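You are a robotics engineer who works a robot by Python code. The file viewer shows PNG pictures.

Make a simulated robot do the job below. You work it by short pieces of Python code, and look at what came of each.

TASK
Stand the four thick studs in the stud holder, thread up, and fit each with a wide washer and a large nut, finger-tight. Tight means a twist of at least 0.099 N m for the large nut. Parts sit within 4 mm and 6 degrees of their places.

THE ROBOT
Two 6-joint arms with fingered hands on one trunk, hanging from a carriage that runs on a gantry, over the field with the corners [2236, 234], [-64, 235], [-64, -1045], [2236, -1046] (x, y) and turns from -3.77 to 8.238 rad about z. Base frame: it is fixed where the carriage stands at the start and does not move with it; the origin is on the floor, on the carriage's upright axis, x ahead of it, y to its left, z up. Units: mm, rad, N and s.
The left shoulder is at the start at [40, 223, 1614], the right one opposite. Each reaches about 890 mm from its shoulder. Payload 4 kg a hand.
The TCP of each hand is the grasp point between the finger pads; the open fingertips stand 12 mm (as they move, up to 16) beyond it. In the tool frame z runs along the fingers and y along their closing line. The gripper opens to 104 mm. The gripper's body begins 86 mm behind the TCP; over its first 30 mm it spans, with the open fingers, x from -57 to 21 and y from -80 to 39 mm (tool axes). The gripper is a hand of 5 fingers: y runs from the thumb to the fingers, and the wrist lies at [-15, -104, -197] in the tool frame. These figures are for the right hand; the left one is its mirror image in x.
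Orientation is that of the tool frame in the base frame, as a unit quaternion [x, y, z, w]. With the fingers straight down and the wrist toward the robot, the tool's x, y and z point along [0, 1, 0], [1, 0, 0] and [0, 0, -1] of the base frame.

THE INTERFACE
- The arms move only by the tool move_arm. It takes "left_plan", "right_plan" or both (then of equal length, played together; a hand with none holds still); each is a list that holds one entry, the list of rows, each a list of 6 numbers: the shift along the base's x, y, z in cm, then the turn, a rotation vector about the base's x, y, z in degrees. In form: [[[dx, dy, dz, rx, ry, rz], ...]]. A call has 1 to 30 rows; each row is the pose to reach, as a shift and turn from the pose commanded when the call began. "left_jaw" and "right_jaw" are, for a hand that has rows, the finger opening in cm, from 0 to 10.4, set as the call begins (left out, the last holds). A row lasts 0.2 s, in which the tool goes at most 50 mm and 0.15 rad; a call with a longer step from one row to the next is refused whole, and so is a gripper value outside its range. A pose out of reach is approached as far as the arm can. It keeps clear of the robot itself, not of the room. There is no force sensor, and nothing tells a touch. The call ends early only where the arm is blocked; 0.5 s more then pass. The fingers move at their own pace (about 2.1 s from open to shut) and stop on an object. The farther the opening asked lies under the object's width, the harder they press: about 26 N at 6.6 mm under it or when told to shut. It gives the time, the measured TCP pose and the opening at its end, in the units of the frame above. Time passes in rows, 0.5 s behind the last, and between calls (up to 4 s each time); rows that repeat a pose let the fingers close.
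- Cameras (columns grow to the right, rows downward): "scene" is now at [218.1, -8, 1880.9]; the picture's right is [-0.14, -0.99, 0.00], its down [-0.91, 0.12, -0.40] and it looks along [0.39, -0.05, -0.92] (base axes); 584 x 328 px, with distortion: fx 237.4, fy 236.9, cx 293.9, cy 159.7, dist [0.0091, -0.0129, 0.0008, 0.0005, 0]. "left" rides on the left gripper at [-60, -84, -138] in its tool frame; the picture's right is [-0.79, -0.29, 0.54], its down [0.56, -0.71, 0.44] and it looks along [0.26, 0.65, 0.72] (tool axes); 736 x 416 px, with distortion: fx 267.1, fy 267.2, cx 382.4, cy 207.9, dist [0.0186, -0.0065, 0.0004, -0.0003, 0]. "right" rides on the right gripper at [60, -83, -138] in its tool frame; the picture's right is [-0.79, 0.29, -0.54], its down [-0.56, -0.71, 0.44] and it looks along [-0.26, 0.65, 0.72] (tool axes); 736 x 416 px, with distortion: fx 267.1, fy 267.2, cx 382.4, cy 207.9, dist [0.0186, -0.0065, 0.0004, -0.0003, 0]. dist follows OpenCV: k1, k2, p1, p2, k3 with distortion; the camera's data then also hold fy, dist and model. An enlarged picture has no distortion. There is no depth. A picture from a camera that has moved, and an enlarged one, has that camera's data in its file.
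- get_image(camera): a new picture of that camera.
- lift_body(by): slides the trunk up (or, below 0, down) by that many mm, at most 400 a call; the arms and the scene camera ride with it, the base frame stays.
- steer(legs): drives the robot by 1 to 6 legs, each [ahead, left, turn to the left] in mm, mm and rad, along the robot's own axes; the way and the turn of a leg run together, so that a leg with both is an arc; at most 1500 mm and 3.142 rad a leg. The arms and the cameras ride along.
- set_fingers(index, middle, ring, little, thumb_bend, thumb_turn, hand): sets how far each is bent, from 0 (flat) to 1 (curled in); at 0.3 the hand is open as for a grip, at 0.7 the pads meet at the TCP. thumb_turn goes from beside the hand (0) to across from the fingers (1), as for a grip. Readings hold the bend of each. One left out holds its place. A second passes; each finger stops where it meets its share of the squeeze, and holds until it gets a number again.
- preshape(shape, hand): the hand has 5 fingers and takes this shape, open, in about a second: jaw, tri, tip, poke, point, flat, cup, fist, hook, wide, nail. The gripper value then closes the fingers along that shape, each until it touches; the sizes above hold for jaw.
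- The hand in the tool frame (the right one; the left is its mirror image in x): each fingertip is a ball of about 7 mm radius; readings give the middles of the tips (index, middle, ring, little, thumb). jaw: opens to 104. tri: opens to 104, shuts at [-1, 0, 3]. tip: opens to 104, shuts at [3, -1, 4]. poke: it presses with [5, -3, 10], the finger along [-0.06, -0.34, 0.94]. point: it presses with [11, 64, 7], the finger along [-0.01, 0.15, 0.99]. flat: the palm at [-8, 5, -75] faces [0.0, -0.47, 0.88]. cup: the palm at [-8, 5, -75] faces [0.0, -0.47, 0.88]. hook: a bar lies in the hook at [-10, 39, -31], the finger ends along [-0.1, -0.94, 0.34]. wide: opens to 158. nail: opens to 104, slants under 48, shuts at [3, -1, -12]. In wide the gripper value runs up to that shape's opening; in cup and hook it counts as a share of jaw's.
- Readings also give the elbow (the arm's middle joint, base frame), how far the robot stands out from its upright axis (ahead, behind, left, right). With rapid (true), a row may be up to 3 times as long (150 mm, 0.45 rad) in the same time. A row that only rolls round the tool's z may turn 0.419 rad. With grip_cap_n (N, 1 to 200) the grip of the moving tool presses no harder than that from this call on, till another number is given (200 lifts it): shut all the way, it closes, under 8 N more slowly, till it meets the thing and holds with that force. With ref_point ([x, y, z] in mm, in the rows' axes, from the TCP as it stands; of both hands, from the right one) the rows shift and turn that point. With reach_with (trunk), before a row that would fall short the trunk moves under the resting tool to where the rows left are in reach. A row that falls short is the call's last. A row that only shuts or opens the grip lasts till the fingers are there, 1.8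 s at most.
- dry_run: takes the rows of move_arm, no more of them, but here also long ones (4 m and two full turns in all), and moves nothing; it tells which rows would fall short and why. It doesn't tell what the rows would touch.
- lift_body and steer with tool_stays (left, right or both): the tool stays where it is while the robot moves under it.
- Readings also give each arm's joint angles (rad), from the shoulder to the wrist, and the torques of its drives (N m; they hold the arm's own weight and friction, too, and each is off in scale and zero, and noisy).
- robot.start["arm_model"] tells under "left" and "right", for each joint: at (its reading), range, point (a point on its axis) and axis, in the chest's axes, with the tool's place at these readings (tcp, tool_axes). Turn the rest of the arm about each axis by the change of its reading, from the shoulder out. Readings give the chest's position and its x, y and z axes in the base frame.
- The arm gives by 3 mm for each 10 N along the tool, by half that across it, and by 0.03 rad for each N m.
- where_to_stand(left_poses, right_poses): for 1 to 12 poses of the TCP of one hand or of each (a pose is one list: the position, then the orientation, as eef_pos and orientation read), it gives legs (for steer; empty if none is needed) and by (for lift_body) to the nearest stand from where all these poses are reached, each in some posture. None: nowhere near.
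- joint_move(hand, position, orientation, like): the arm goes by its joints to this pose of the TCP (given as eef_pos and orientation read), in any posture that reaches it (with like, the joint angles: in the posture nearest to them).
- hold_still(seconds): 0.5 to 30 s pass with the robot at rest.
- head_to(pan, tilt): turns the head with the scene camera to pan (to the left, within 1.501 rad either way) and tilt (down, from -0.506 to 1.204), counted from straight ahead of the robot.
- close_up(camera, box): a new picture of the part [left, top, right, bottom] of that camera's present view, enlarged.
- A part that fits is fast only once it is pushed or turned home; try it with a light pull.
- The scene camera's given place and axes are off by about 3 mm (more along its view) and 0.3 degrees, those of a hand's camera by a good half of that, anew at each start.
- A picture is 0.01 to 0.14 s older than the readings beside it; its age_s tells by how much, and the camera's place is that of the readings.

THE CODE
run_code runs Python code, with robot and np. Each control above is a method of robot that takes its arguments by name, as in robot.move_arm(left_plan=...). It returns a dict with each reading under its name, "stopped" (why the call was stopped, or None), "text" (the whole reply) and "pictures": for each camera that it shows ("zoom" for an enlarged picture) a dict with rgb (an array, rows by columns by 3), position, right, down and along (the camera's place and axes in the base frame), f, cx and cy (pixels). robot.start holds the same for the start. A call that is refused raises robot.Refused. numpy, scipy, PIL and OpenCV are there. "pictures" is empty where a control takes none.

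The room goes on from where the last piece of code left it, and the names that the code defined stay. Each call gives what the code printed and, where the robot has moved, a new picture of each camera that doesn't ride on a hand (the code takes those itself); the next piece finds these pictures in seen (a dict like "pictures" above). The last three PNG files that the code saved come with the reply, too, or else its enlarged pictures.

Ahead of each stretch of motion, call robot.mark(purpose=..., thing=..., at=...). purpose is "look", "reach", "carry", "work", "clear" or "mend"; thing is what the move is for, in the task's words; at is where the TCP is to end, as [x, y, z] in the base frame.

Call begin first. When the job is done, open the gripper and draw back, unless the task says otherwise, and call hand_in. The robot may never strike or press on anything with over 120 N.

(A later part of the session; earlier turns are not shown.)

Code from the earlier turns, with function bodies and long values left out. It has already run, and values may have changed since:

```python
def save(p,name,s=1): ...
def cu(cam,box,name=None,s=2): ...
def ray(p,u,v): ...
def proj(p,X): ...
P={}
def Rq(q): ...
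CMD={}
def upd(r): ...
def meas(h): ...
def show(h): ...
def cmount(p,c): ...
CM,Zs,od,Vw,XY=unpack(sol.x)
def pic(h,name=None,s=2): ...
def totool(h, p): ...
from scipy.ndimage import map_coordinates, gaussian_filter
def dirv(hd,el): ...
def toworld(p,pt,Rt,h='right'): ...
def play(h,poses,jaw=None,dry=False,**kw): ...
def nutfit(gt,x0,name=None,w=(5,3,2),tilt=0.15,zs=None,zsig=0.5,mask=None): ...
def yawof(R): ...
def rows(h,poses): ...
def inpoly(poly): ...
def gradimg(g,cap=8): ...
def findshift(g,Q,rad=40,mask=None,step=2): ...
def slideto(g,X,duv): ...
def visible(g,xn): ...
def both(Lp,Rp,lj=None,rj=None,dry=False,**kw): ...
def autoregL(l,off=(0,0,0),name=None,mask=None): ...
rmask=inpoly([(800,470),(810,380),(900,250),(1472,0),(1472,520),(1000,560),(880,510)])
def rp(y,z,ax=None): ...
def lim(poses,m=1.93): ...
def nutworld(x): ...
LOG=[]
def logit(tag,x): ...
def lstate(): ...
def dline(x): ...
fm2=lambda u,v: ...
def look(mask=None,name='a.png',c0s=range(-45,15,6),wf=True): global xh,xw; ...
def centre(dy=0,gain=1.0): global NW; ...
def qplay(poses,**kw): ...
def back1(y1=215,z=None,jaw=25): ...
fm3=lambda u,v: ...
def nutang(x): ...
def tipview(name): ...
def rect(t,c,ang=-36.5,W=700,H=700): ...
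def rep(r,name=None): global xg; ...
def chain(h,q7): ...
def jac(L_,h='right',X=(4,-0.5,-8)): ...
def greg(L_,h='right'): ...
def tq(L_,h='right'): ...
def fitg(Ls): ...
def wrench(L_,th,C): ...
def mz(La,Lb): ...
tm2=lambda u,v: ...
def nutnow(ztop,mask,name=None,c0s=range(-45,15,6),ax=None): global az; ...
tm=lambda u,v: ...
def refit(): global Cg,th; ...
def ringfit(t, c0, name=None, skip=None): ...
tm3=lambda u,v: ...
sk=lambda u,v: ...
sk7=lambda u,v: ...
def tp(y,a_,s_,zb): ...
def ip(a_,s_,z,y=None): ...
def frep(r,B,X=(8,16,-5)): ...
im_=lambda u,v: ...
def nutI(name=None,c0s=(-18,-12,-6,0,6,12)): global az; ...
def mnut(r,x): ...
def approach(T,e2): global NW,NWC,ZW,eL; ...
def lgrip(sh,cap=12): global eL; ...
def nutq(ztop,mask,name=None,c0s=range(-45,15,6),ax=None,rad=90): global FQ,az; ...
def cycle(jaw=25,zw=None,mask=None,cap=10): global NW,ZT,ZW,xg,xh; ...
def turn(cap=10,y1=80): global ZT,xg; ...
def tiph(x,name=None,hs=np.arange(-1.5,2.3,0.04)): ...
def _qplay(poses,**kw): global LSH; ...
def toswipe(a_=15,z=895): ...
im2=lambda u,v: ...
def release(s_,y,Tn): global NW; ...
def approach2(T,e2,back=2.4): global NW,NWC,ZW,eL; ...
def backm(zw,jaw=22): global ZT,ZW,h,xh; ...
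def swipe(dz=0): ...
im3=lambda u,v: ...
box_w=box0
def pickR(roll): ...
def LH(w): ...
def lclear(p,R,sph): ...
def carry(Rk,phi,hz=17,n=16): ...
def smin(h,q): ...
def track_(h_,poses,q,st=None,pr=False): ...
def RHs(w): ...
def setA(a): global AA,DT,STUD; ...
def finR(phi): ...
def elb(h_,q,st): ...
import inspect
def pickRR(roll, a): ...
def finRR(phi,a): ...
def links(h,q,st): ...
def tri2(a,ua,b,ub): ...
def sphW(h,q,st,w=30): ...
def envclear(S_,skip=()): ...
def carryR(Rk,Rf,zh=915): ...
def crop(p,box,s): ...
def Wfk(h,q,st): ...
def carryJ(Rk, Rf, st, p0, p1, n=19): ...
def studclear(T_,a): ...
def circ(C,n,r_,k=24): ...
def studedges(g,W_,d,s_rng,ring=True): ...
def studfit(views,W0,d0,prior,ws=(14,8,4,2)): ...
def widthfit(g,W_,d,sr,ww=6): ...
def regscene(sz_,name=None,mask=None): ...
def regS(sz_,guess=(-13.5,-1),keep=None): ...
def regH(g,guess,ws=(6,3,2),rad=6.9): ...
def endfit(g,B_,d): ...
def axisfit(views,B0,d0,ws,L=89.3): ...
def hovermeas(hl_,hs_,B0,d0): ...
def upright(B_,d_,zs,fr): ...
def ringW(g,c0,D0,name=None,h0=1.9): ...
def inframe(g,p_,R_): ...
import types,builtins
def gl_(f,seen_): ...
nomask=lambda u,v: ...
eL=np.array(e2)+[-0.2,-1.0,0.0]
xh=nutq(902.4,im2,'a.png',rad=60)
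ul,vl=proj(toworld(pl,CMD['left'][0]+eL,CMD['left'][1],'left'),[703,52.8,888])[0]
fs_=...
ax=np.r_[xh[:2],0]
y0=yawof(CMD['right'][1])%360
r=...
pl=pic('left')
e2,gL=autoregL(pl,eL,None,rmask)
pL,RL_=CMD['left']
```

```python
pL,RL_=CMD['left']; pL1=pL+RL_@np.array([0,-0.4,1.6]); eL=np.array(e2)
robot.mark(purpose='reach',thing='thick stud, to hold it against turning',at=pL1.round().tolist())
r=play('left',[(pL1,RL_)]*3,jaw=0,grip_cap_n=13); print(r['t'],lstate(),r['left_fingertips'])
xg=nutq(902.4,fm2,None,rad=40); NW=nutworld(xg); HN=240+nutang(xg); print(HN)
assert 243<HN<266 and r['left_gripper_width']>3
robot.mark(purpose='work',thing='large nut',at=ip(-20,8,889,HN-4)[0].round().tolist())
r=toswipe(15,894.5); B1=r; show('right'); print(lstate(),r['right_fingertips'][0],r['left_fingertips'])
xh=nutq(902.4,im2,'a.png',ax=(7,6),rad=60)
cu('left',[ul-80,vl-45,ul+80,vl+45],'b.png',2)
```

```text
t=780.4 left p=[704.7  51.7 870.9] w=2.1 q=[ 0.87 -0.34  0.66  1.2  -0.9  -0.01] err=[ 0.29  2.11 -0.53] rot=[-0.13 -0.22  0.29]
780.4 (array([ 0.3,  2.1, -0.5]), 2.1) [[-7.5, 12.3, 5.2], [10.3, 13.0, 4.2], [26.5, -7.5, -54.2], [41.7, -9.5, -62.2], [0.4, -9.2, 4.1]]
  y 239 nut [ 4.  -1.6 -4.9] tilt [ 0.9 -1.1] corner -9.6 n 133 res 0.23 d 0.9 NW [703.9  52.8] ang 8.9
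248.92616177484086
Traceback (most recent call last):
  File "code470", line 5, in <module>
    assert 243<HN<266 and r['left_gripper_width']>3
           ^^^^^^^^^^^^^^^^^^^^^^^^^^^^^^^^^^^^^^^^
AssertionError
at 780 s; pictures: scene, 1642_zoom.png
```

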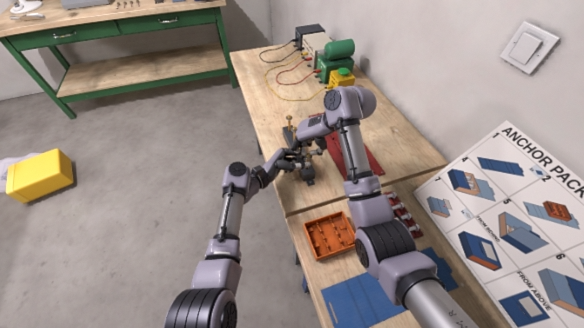

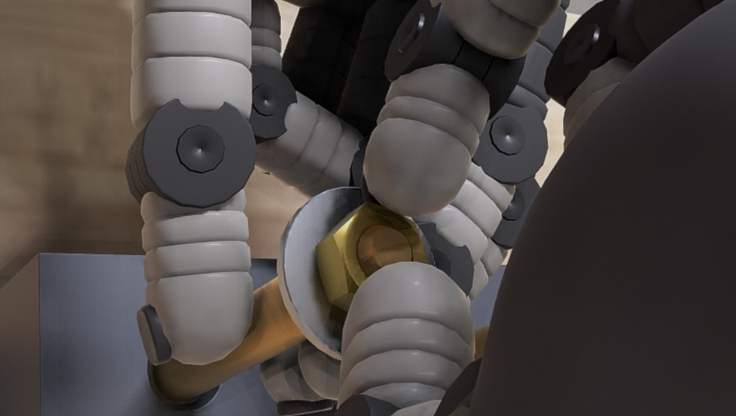

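```python
cu('left',[ul-80,vl-45,ul+80,vl+45],'b.png',2)
pl=pic('left'); e3,gL=autoregL(pl,eL,None,rmask); pL,RL_=CMD['left']; print('shank in left tool',RL_.T@(np.r_[P['T4'][:2],869]-pL-e3))
```

```text
L true-cmd [-1.73  1.74 -1.  ] rot [-0.05 -0.    0.24] n 148 res 0.18
shank in left tool [1.18 0.19 1.72]
at 780 s; pictures: b.png
```

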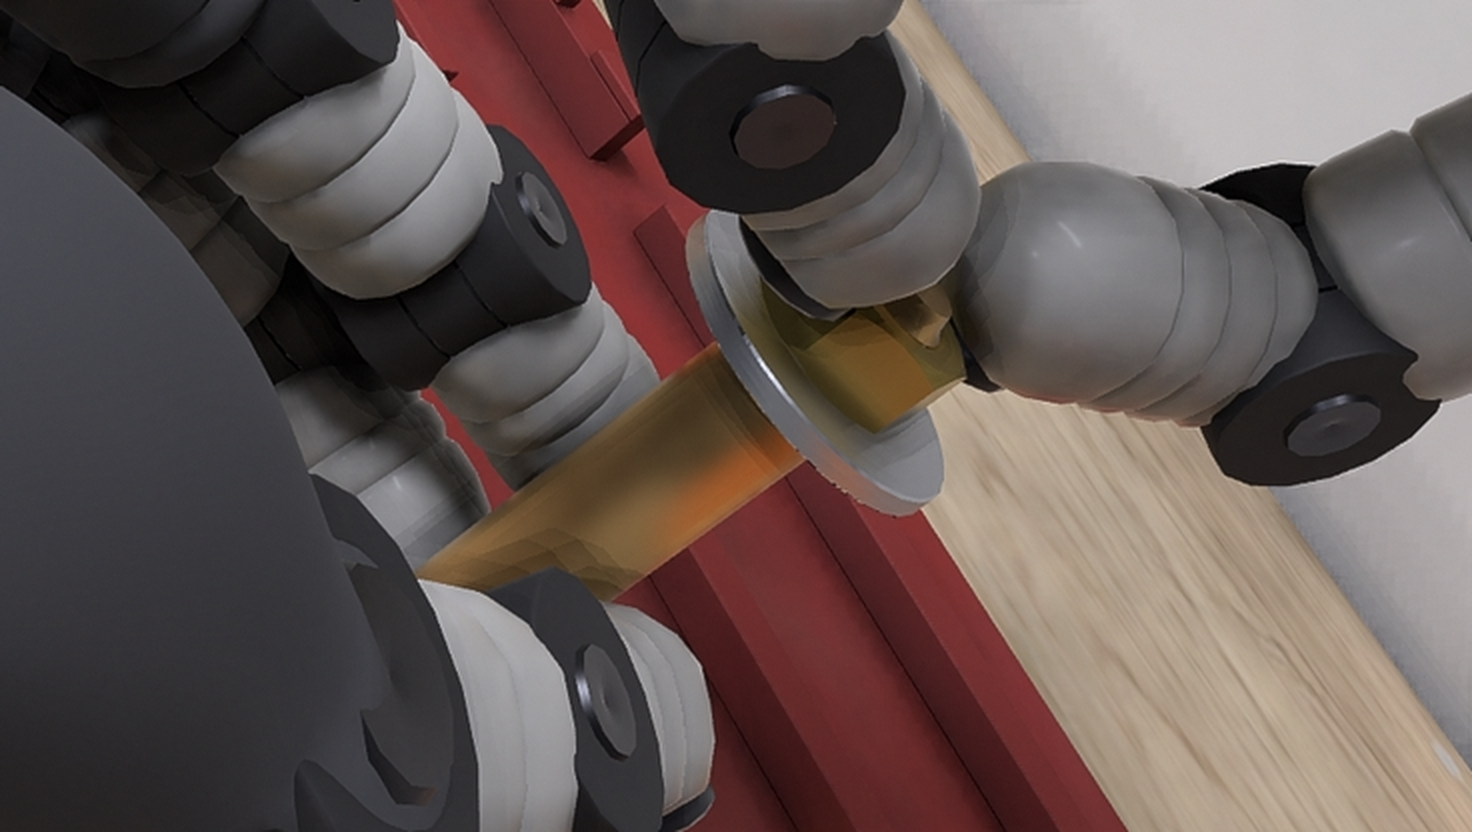

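```python
robot.mark(purpose='work',thing='large nut',at=ip(-20,8,889,HN-4)[0].round().tolist())
r=toswipe(15,894.5); B1=r; show('right'); print(lstate(),r['right_fingertips'][0],r['left_fingertips'])
xh=nutq(902.4,im2,'a.png',ax=(7,6),rad=60)
cu('left',[ul-80,vl-45,ul+80,vl+45],'b.png',2)
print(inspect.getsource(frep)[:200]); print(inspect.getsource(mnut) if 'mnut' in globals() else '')
```

```text
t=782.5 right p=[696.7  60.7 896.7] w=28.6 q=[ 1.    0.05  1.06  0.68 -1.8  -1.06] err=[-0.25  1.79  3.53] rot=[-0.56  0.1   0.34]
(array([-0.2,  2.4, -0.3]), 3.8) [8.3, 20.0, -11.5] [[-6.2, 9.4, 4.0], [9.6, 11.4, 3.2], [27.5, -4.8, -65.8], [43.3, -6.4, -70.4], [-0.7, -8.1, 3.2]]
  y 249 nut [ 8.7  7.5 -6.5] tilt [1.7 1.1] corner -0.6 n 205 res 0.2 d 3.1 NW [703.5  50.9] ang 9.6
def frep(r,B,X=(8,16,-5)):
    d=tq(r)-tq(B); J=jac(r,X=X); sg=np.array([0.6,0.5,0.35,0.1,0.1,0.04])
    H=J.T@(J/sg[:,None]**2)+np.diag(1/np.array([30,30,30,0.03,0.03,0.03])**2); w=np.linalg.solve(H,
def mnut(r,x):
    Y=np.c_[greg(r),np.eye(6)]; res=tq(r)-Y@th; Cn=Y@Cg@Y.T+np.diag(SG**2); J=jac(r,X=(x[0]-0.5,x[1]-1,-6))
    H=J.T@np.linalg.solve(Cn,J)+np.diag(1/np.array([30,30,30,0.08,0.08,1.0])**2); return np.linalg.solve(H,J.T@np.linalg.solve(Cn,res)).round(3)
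at 783 s; pictures: scene, a.png, b.png
```

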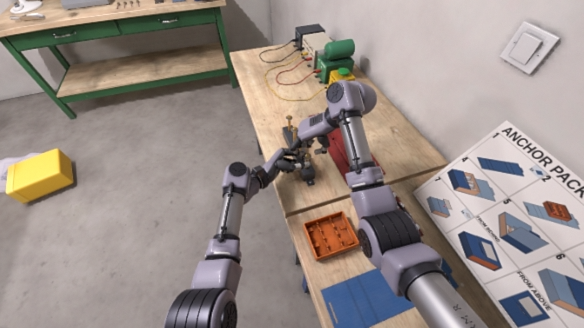

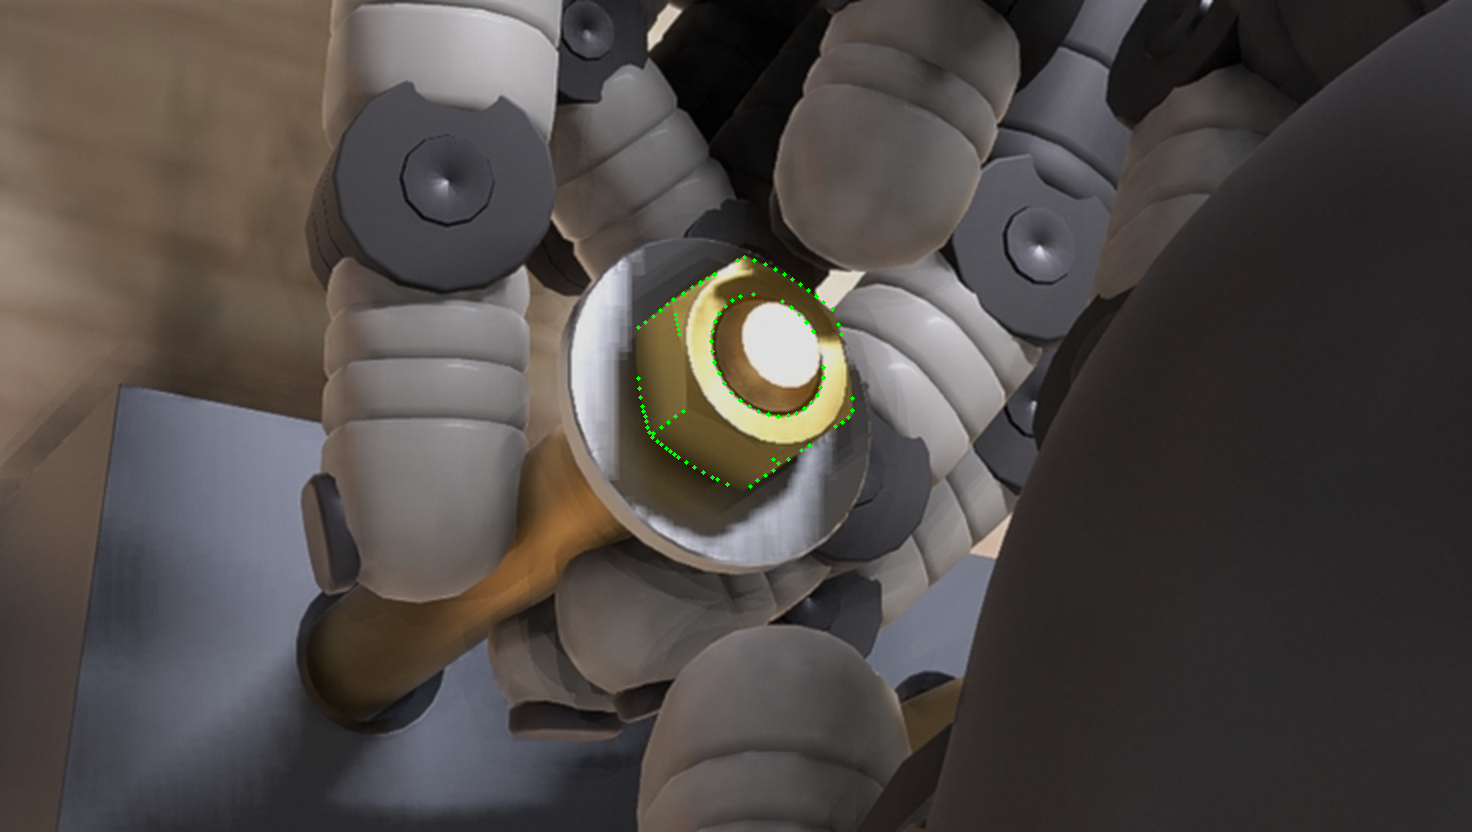

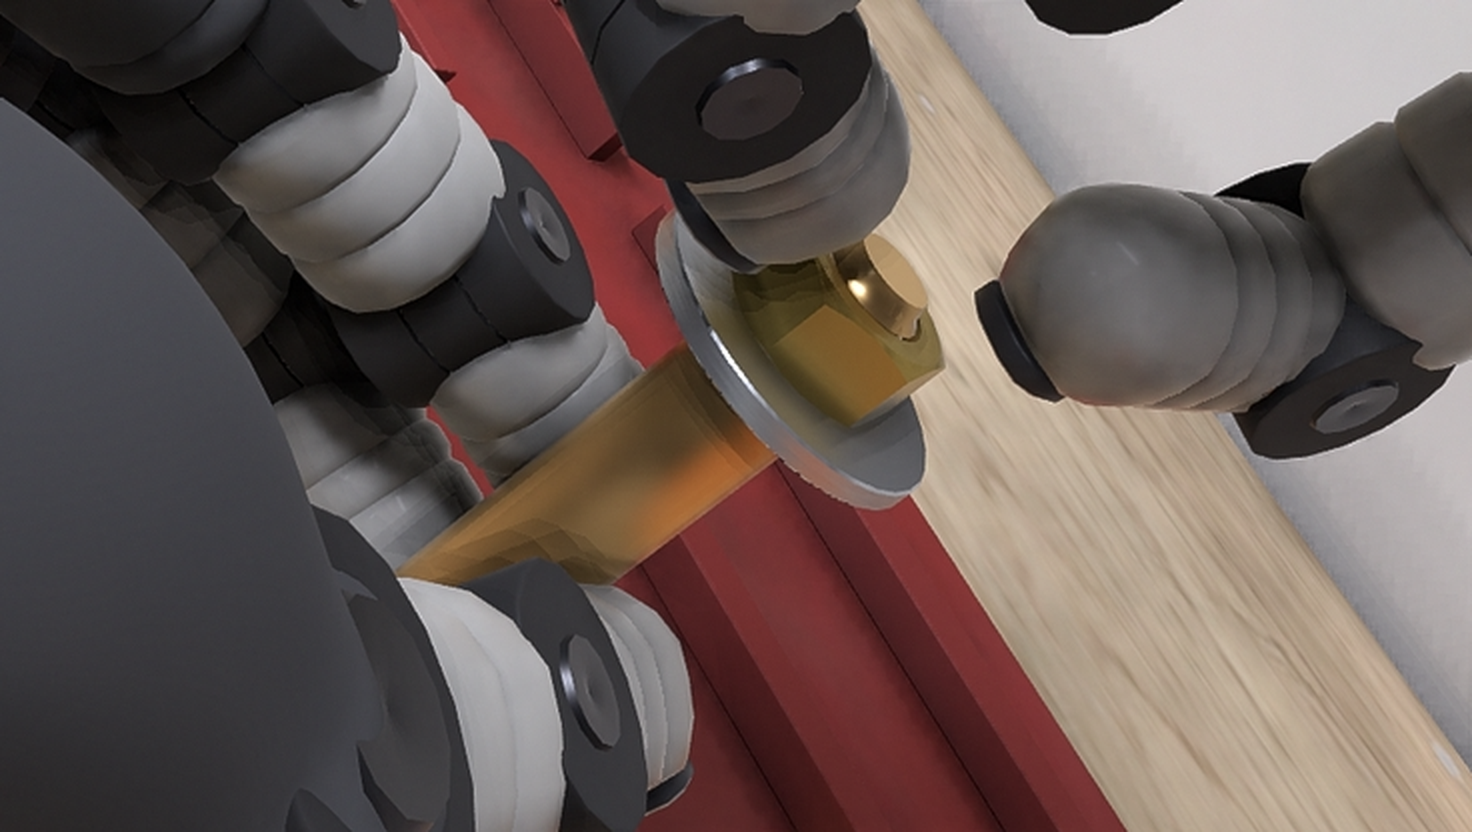

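```python
HN=240+nutang(xh); YY=HN-4; NW=nutworld(xh)-dirv(HN,0)[:2]*2.0; dz=-1.2; print(HN,NW)
def bothq(Lp,Rp,**kw):
    Rp=lim(Rp,1.8); r=upd(robot.move_arm(left_plan=[rows('left',Lp)],right_plan=[rows('right',Rp)],**kw)); CMD['left']=Lp[-1]; CMD['right']=Rp[-1]
    if 'out of reach' in r['text'] or r.get('stopped'): print('!!',r['text'][:300]); r['short']=True
    return r
sw=[ip(12,0,893.3+dz,YY),ip(10,0,892+dz,YY),ip(6,0,891.5+dz,YY),ip(0,0,891+dz,YY),ip(-6,0,890.7+dz,YY),ip(-12,0,890.5+dz,YY),ip(-16.5,0.3,890.2+dz,YY),ip(-19,0.8,890+dz,YY),
    ip(-19.5,2.3,890+dz,YY),ip(-20,4.2,890+dz,YY),ip(-20.3,6,890+dz,YY),ip(-20.5,7.5,890+dz,YY)]
pLh,RL_=CMD['left']; Lp=[(pLh+RL_[:,2]*2.5*f_,RL_) for f_ in(0,0,0,0.1,0.35,0.6,0.85,1,1,1,1,1)]
dr=both(Lp,sw,dry=True); assert dr.startswith('every row'),dr
r=bothq(Lp,sw); r_sw=r; F_=frep(r,B1); print(r['right_eef_pos'],r['right_gripper_width'],r['left_fingertips'])
zA=cmount(cu('right',box_w,'a.png',2),CM['r']); cA=CMD['right']; mA=meas('right')
cu('left',[ul-80,vl-45,ul+80,vl+45],'b.png',2)
```

```text
249.56059500780356 [704.21  52.78]
785.2 press 26.3 drag 7.9 down 8.8 | give n,t,z 15.8 -2.0 9.5 index [9.7, 30.1, -9.8] 0.6 (array([-1.3,  2.1, -1.5]), 3.5)
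[700.5, 79.3, 897.0] 44.3 [[-6.2, 11.0, 5.3], [10.1, 11.9, 5.6], [27.5, -4.8, -65.8], [43.3, -6.4, -70.4], [-0.9, -6.7, 2.5]]
at 787 s; pictures: scene, a.png, b.png
```

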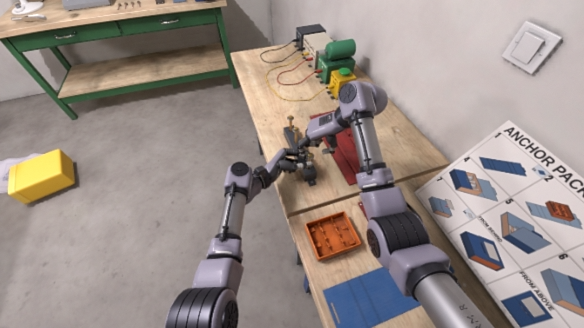

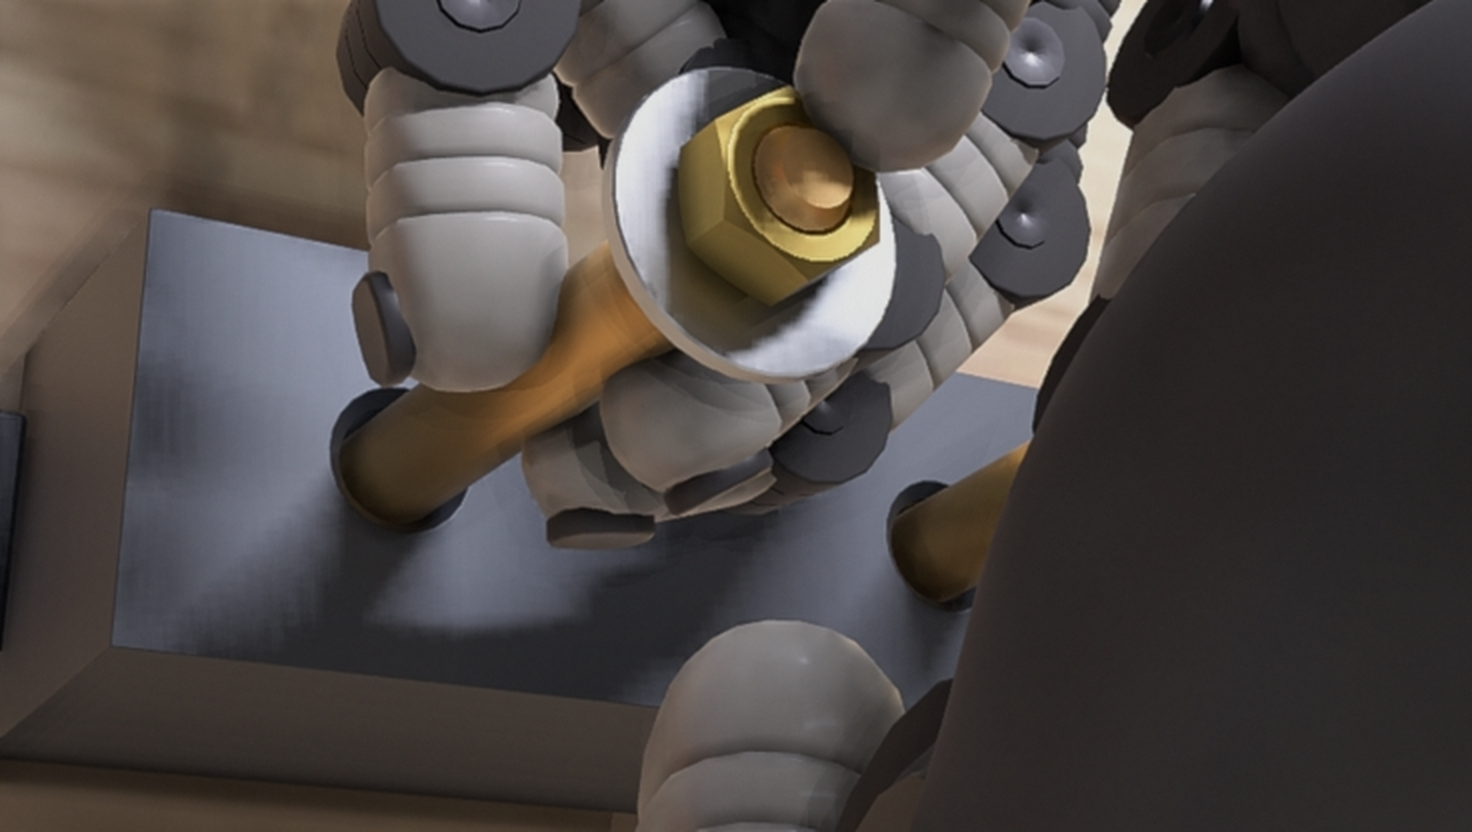

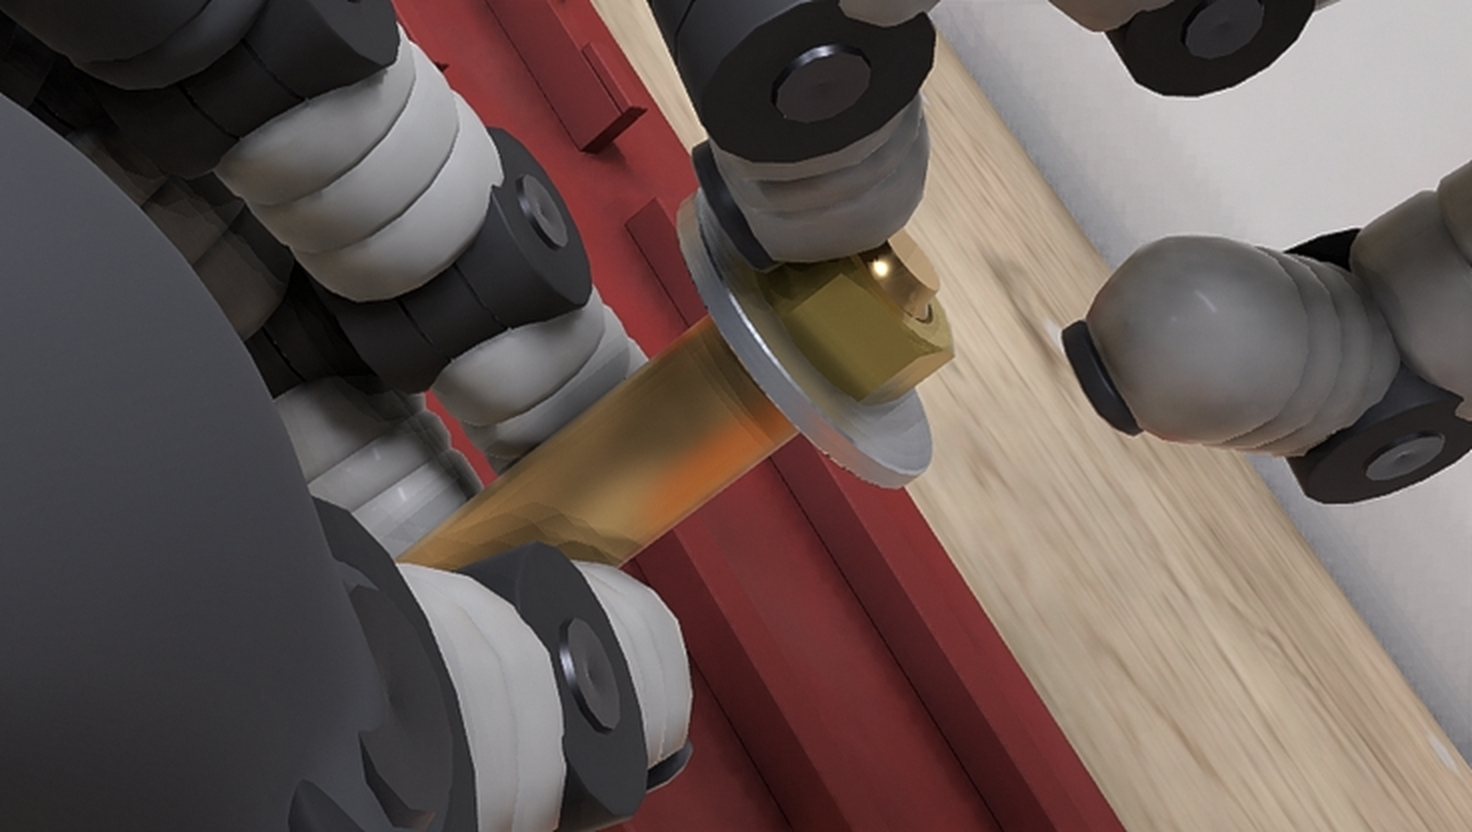

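```python
gA=totool('right',zA); o,d=ray(gA,803/2,178/2); X0=o+d*(-7.0-o[2])/d[2]; best=[]
mk=inpoly([(790,0),(790,100),(850,165),(900,180),(1000,100),(1040,0)])
for c0_ in range(-30,30,4):
    xs=np.r_[X0,0,0,np.radians(c0_)]; q_=proj(gA,visible(gA,xs)); best.append((round(map_coordinates(gradimg(gA),[q_[:,1],q_[:,0]],order=1).mean(),2),c0_))
best.sort(reverse=True); print(best[:3])
xA=nutfit(gA,np.r_[X0,0,0,np.radians(best[0][1])],'a.png',w=(5,3,2,2),tilt=0.06,zs=-7,zsig=1.0,mask=mk)
print('yaw meas',yawof(mA[1])%360,'free',yawof(Rq(B1['right_orientation']))%360,'nut angle now',(yawof(mA[1])-np.degrees(xA[5]))%60,'before',(yawof(Rq(B1['right_orientation']))-np.degrees(xh[5]))%60)
tipc=np.array(r_sw['right_fingertips'][0]); Fw=F_; Ft=mA[1].T@Fw; print('index - nut',tipc-xA[:3],'F tool',Ft)
print(mnut(r_sw,xA),mnut(B1,xh))
```

```text
[(np.float64(7.19), 2), (np.float64(7.0), 6), (np.float64(6.75), -2)]
nut [11.1  21.67 -6.49] tilt deg [-0.52 -1.24] corner 2.0 n 158 res 0.2
yaw meas 246.6808468375931 free 249.26684803490417 nut angle now 4.728394859161327 before 9.901281267866864
index - nut [-1.4   8.43 -3.31] F tool [ -9.22 -26.17   7.98]
[ -8.83 -25.24   8.83   0.33  -0.12   0.21] [ 0.28 -0.1  -0.4  -0.01 -0.   -0.07]
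at 787 s; pictures: a.png
```

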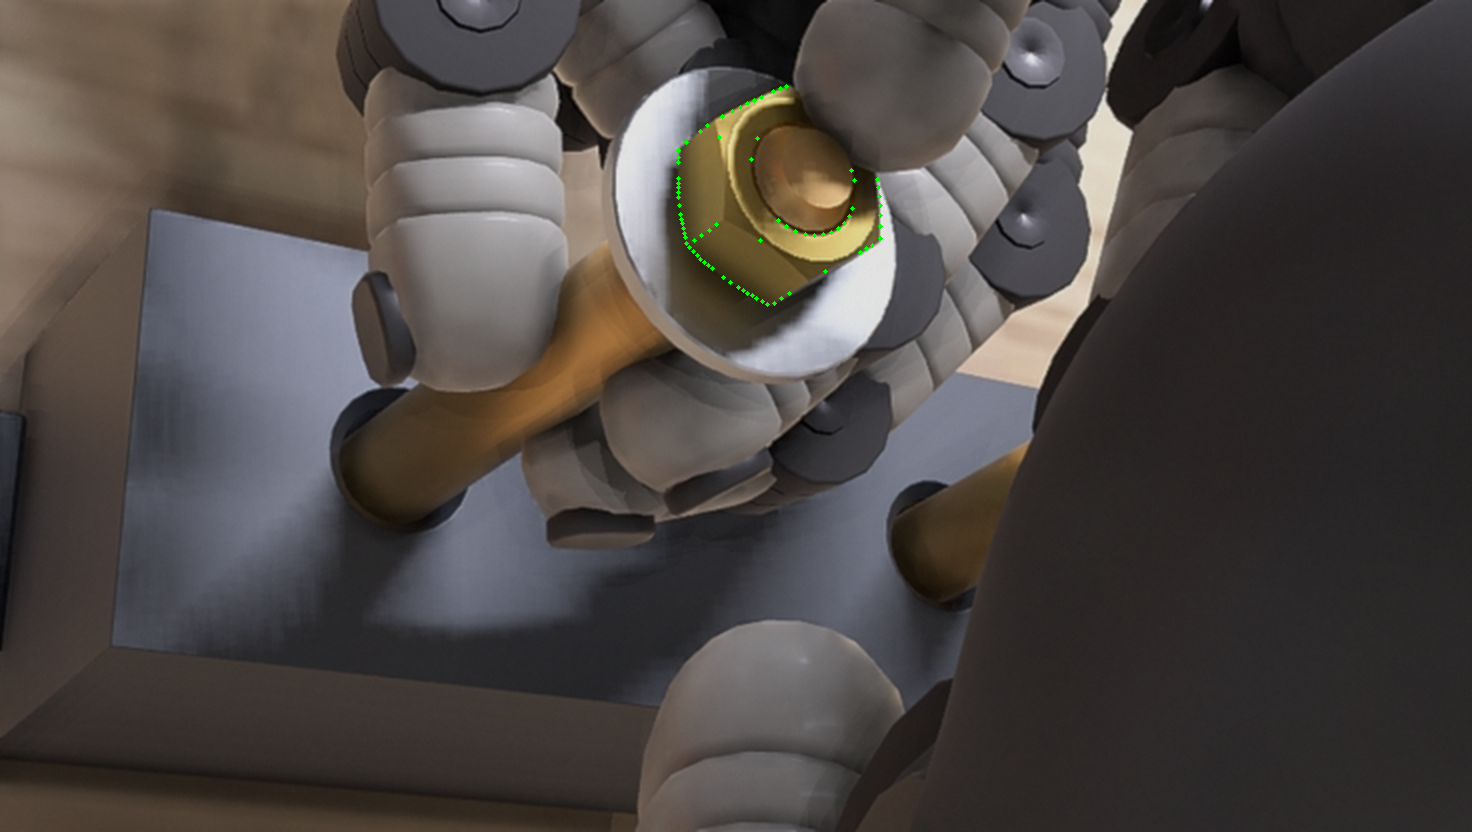

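```python
ro=[ip(-20.2,8.2,890+dz,YY-6),ip(-19.8,9,890+dz,YY-12)]
r=qplay(ro); r_ro=r; F2=frep(r,B1); print(r['right_eef_pos'],r['right_gripper_width'],r['left_fingertips'])
zB=cmount(cu('right',box_w,'a.png',2),CM['r']); mB=meas('right')
cu('left',[ul-45,vl-35,ul+55,vl+21],'b.png',2)
gB=totool('right',zB); best=[]
for c0_ in range(-30,30,4):
    xs=np.r_[xA[:3],0,0,np.radians(c0_)]; xs[:3]=slideto(gB,xs[:3],findshift(gB,visible(gB,xs),30,mk,2)); q_=proj(gB,visible(gB,xs)); best.append((round(map_coordinates(gradimg(gB),[q_[:,1],q_[:,0]],order=1).mean(),2),c0_,xs))
best.sort(key=lambda a:-a[0])
xB=nutfit(gB,best[0][2],'c.png',w=(5,3,2,2),tilt=0.06,zs=-7,zsig=1.0,mask=mk)
print('yaw meas',yawof(mB[1])%360,'nut angle now',(yawof(mB[1])-np.degrees(xB[5])+30)%60-30,'index - nut',np.array(r['right_fingertips'][0])-xB[:3],'F tool',mB[1].T@F2,mnut(r,xB))
```

```text
790.1 press 25.9 drag 5.2 down 6.1 | give n,t,z 15.6 0.0 7.8 index [8.9, 29.0, -11.0] 0.61 (array([-1.5,  2.4, -1.3]), 4.1)
[701.8, 79.4, 895.2] 43.3 [[-6.7, 11.4, 3.5], [10.1, 11.9, 5.6], [27.5, -4.8, -65.8], [43.3, -6.4, -70.4], [-0.1, -8.1, 1.9]]
nut [14.   20.71 -6.85] tilt deg [-0.3  -0.98] corner -5.8 n 190 res 0.19
yaw meas 234.6065690750296 nut angle now 0.40463853536930117 index - nut [-5.1   8.29 -4.15] F tool [-11.8  -23.82   5.31] [-10.44 -23.67   5.44   0.21  -0.16   0.36]
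at 793 s; pictures: scene, a.png, b.png, c.png
```

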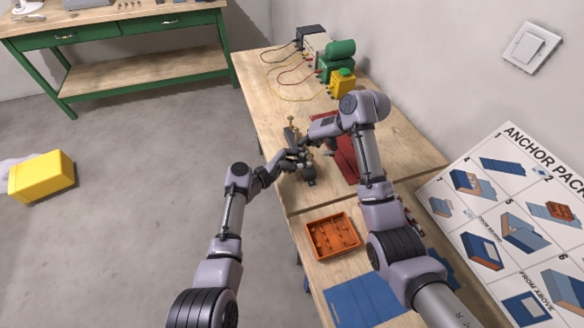

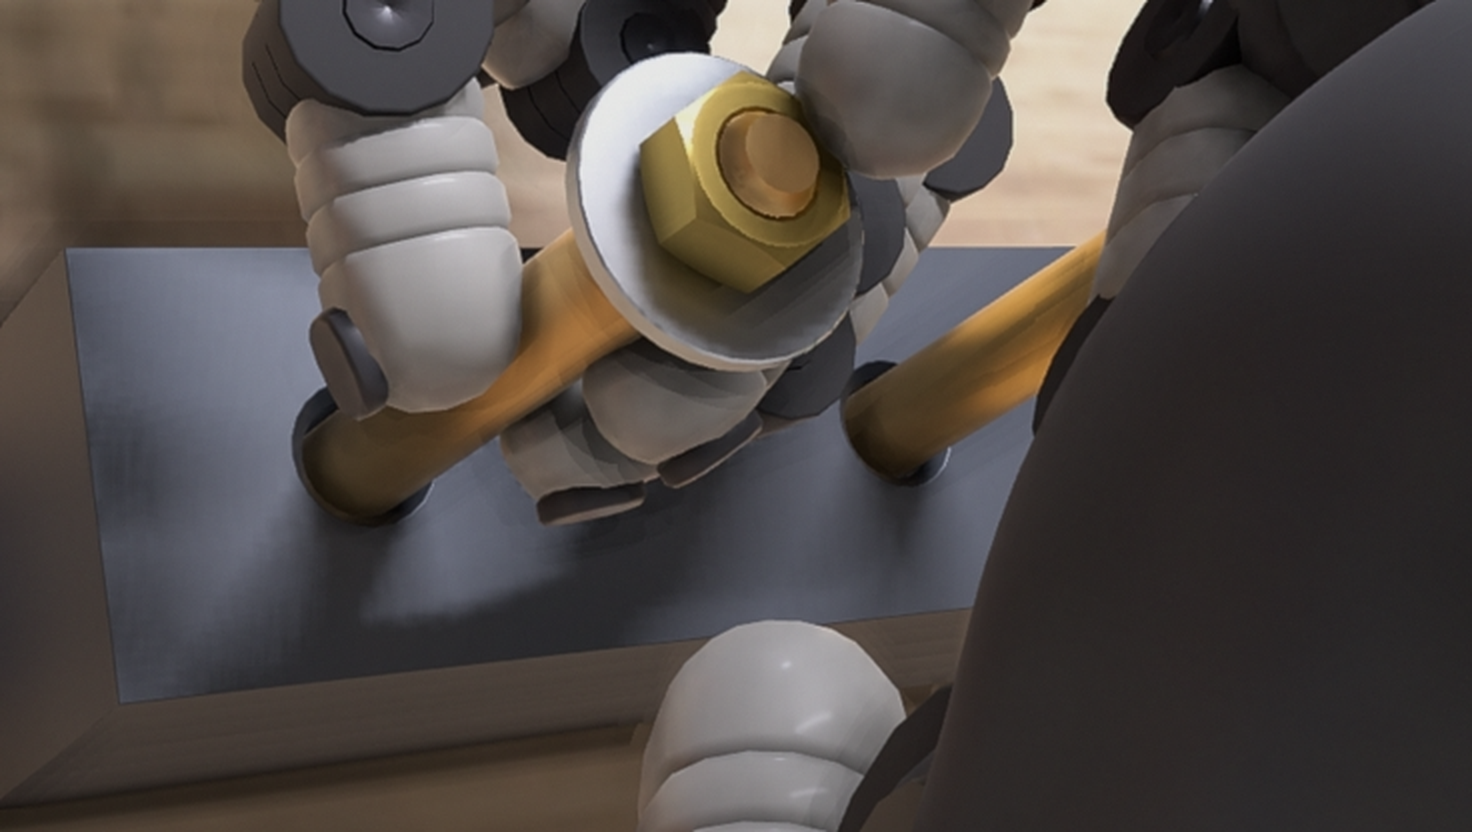

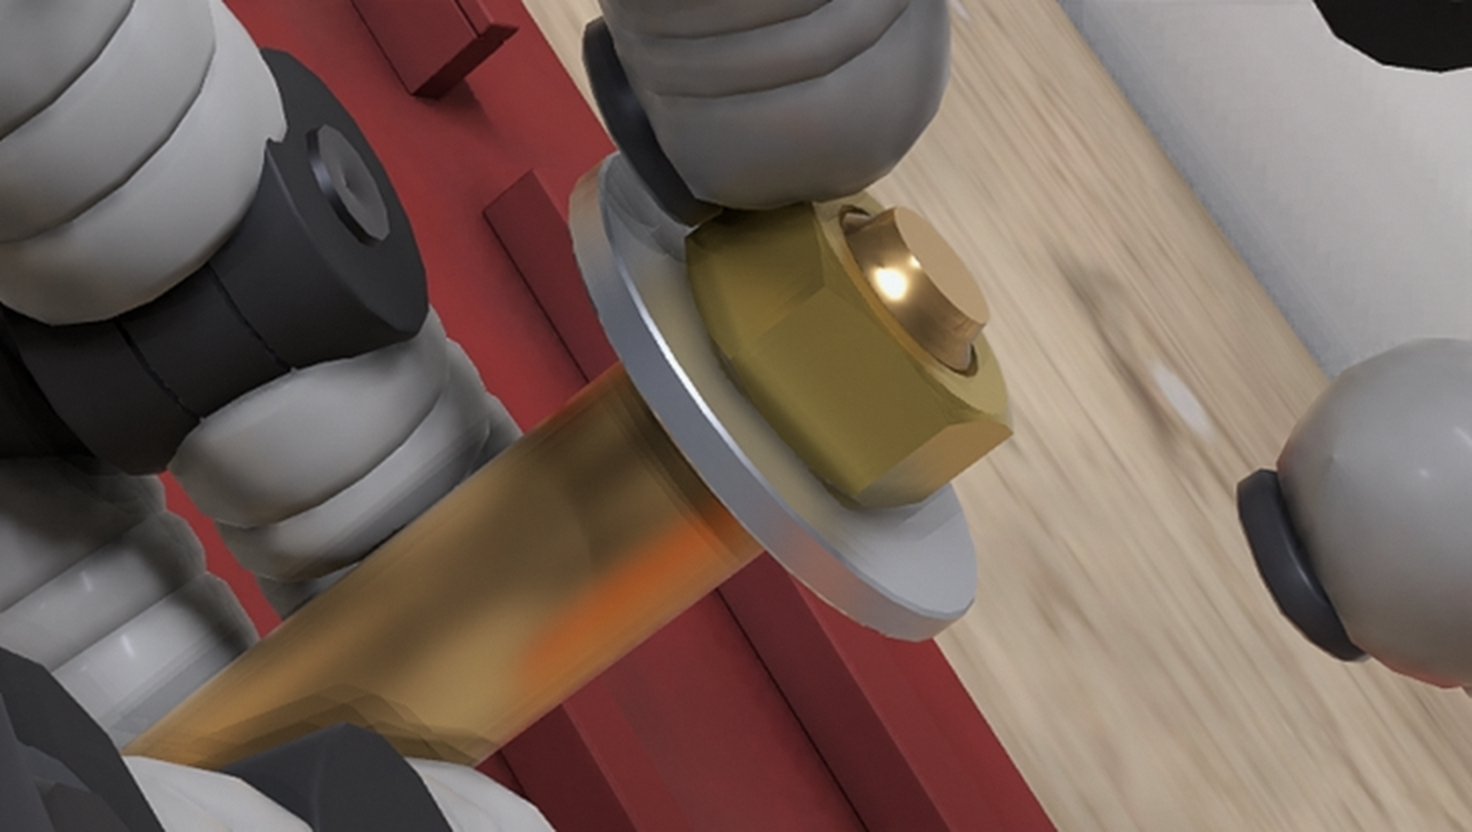

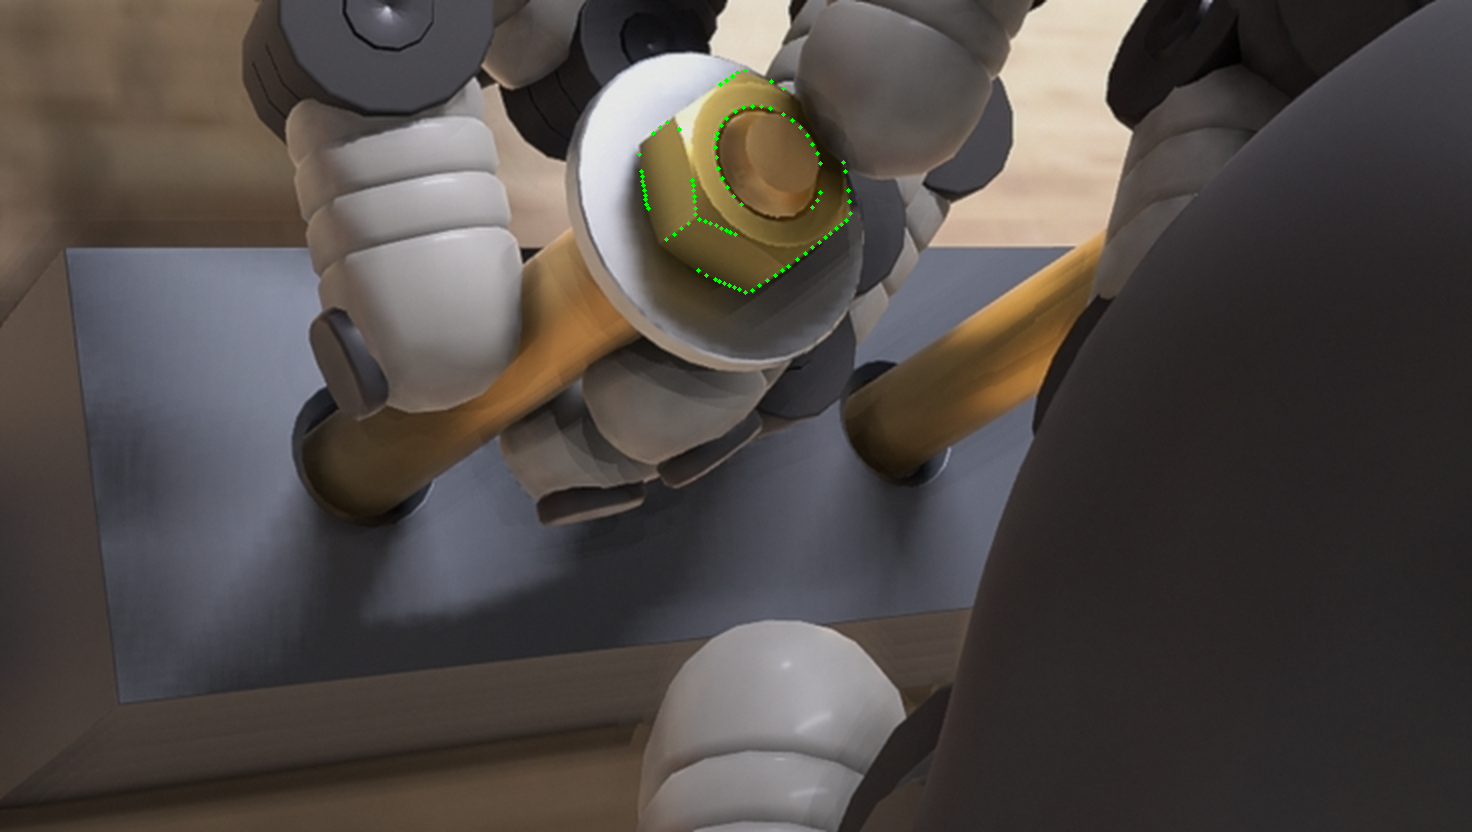

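```python
y_=YY-12; Rp=[ip(-14,9,890,y_),ip(-6,9,891.5,y_),ip(4,9,893,y_),ip(12,8,895.5,y_),ip(15,7,897,y_)]
Lp=[(pLh+RL_[:,2]*2.5*f_,RL_) for f_ in(0.75,0.4,0.1,0,0)]
robot.mark(purpose='clear',thing='large nut and its thick stud',at=Rp[-1][0].round().tolist())
r=bothq(Lp,Rp); frep(r,B1); print(r['right_gripper_width'],r['left_fingertips'])
xh2=nutq(902.4,im2,'a.png',ax=(14,5),rad=70)
tl_=cu('left',[ul-45,vl-35,ul+55,vl+21],'b.png',2)
```

```text
794.5 press -0.8 drag 1.7 down 1.9 | give n,t,z -2.6 1.7 4.0 index [6.9, 15.6, -12.8] 0.72 (array([-2.3,  1.3, -1.7]), 3.1)
25.2 [[-6.2, 8.3, 4.4], [10.3, 10.4, 3.4], [27.5, -4.8, -65.8], [43.3, -6.4, -70.4], [0.1, -10.9, 3.5]]
  y 234 nut [13.7  7.6 -3.6] tilt [2.9 0.2] corner -20.7 n 177 res 0.18 d 7.9 NW [704.4  48.5] ang 14.3
at 794 s; pictures: scene, a.png, b.png
```

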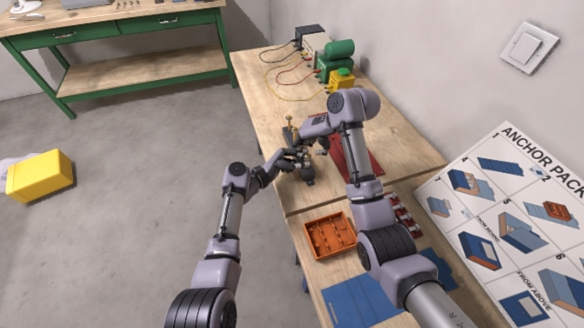

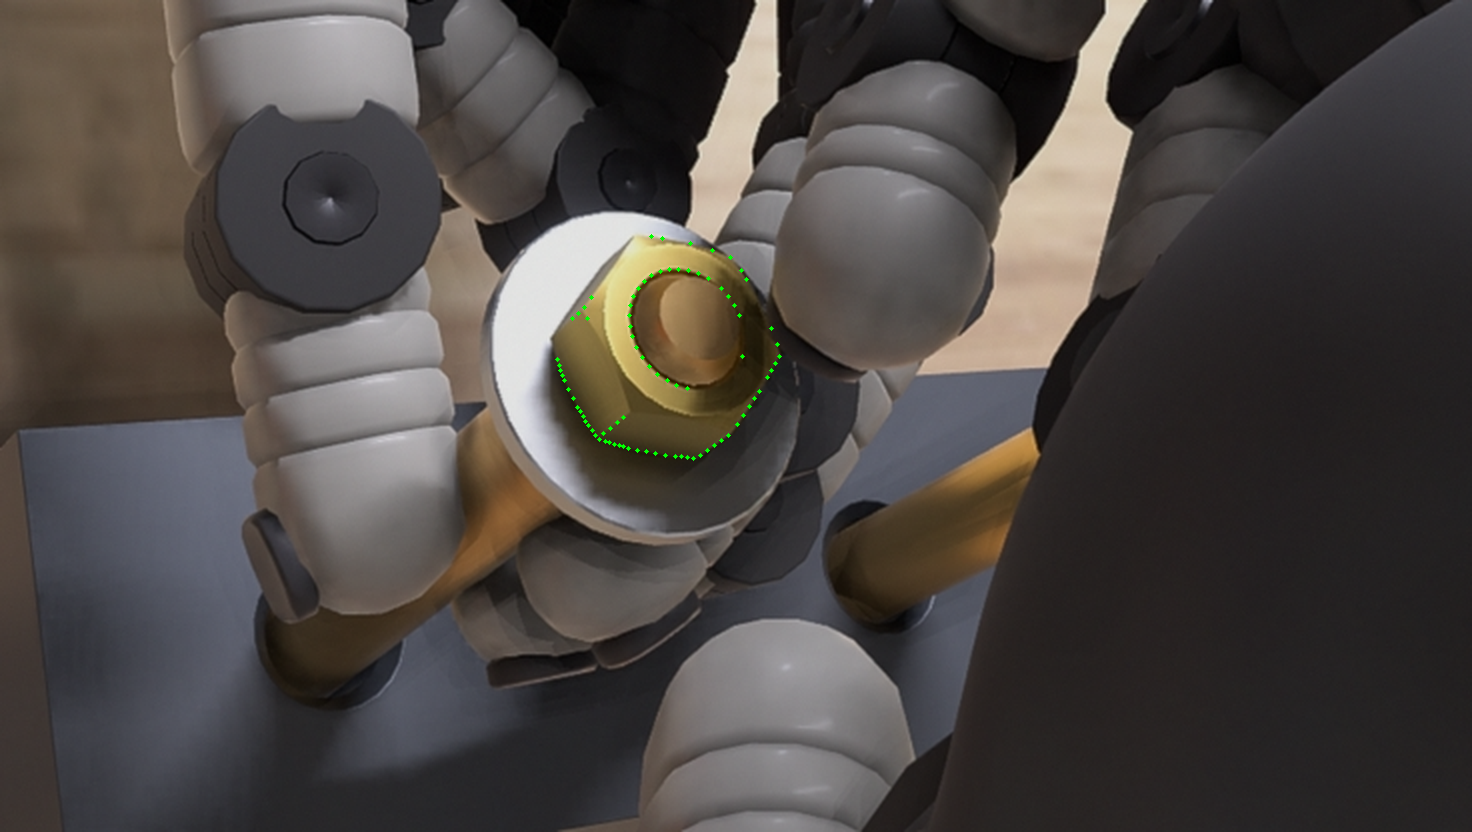

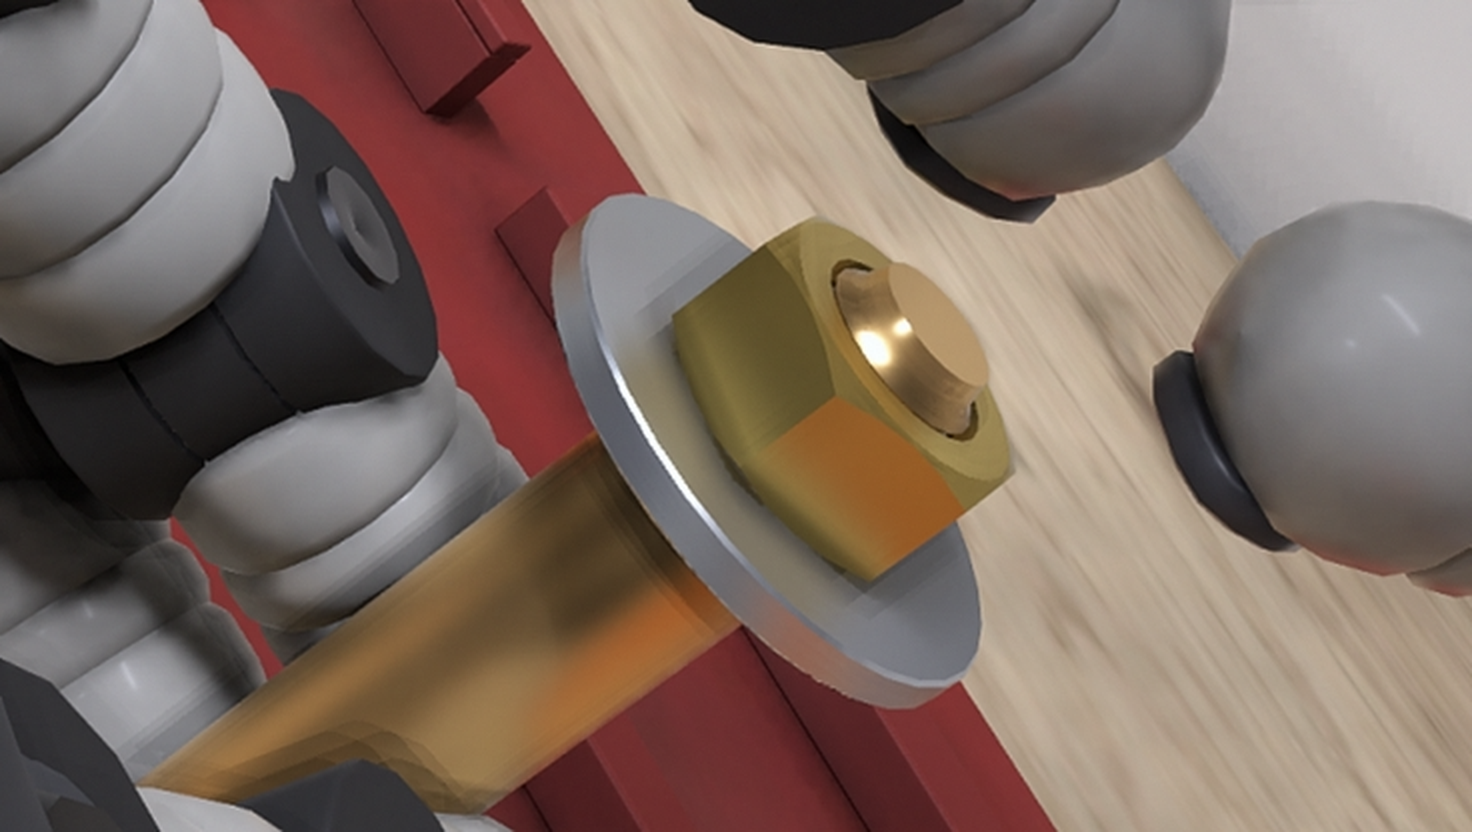

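```python
tl2=cu('left',[ul-12,vl-24,ul+40,vl+5]); save(tl2,'a.png',2)
gl2=toworld(cmount(tl2,CM['l']),CMD['left'][0]+eL,CMD['left'][1],'left')
ringfit2(tl_,(938,325),float(np.linalg.norm(np.array([703,52,904])-gl2['position'])),'b.png')
full=totool('right',pic('right')); u_,v_=proj(full,xh2[:3])[0]; tr2=cmount(cu('right',[u_-27,v_-15,u_+27,v_+15]),CM['r']); save(tr2,'c.png',2)
```

```text
h 1.882 dist 165.6 tilt [ 0.9 -2.1] n 163 res 0.19
at 794 s; pictures: a.png, b.png, c.png
```

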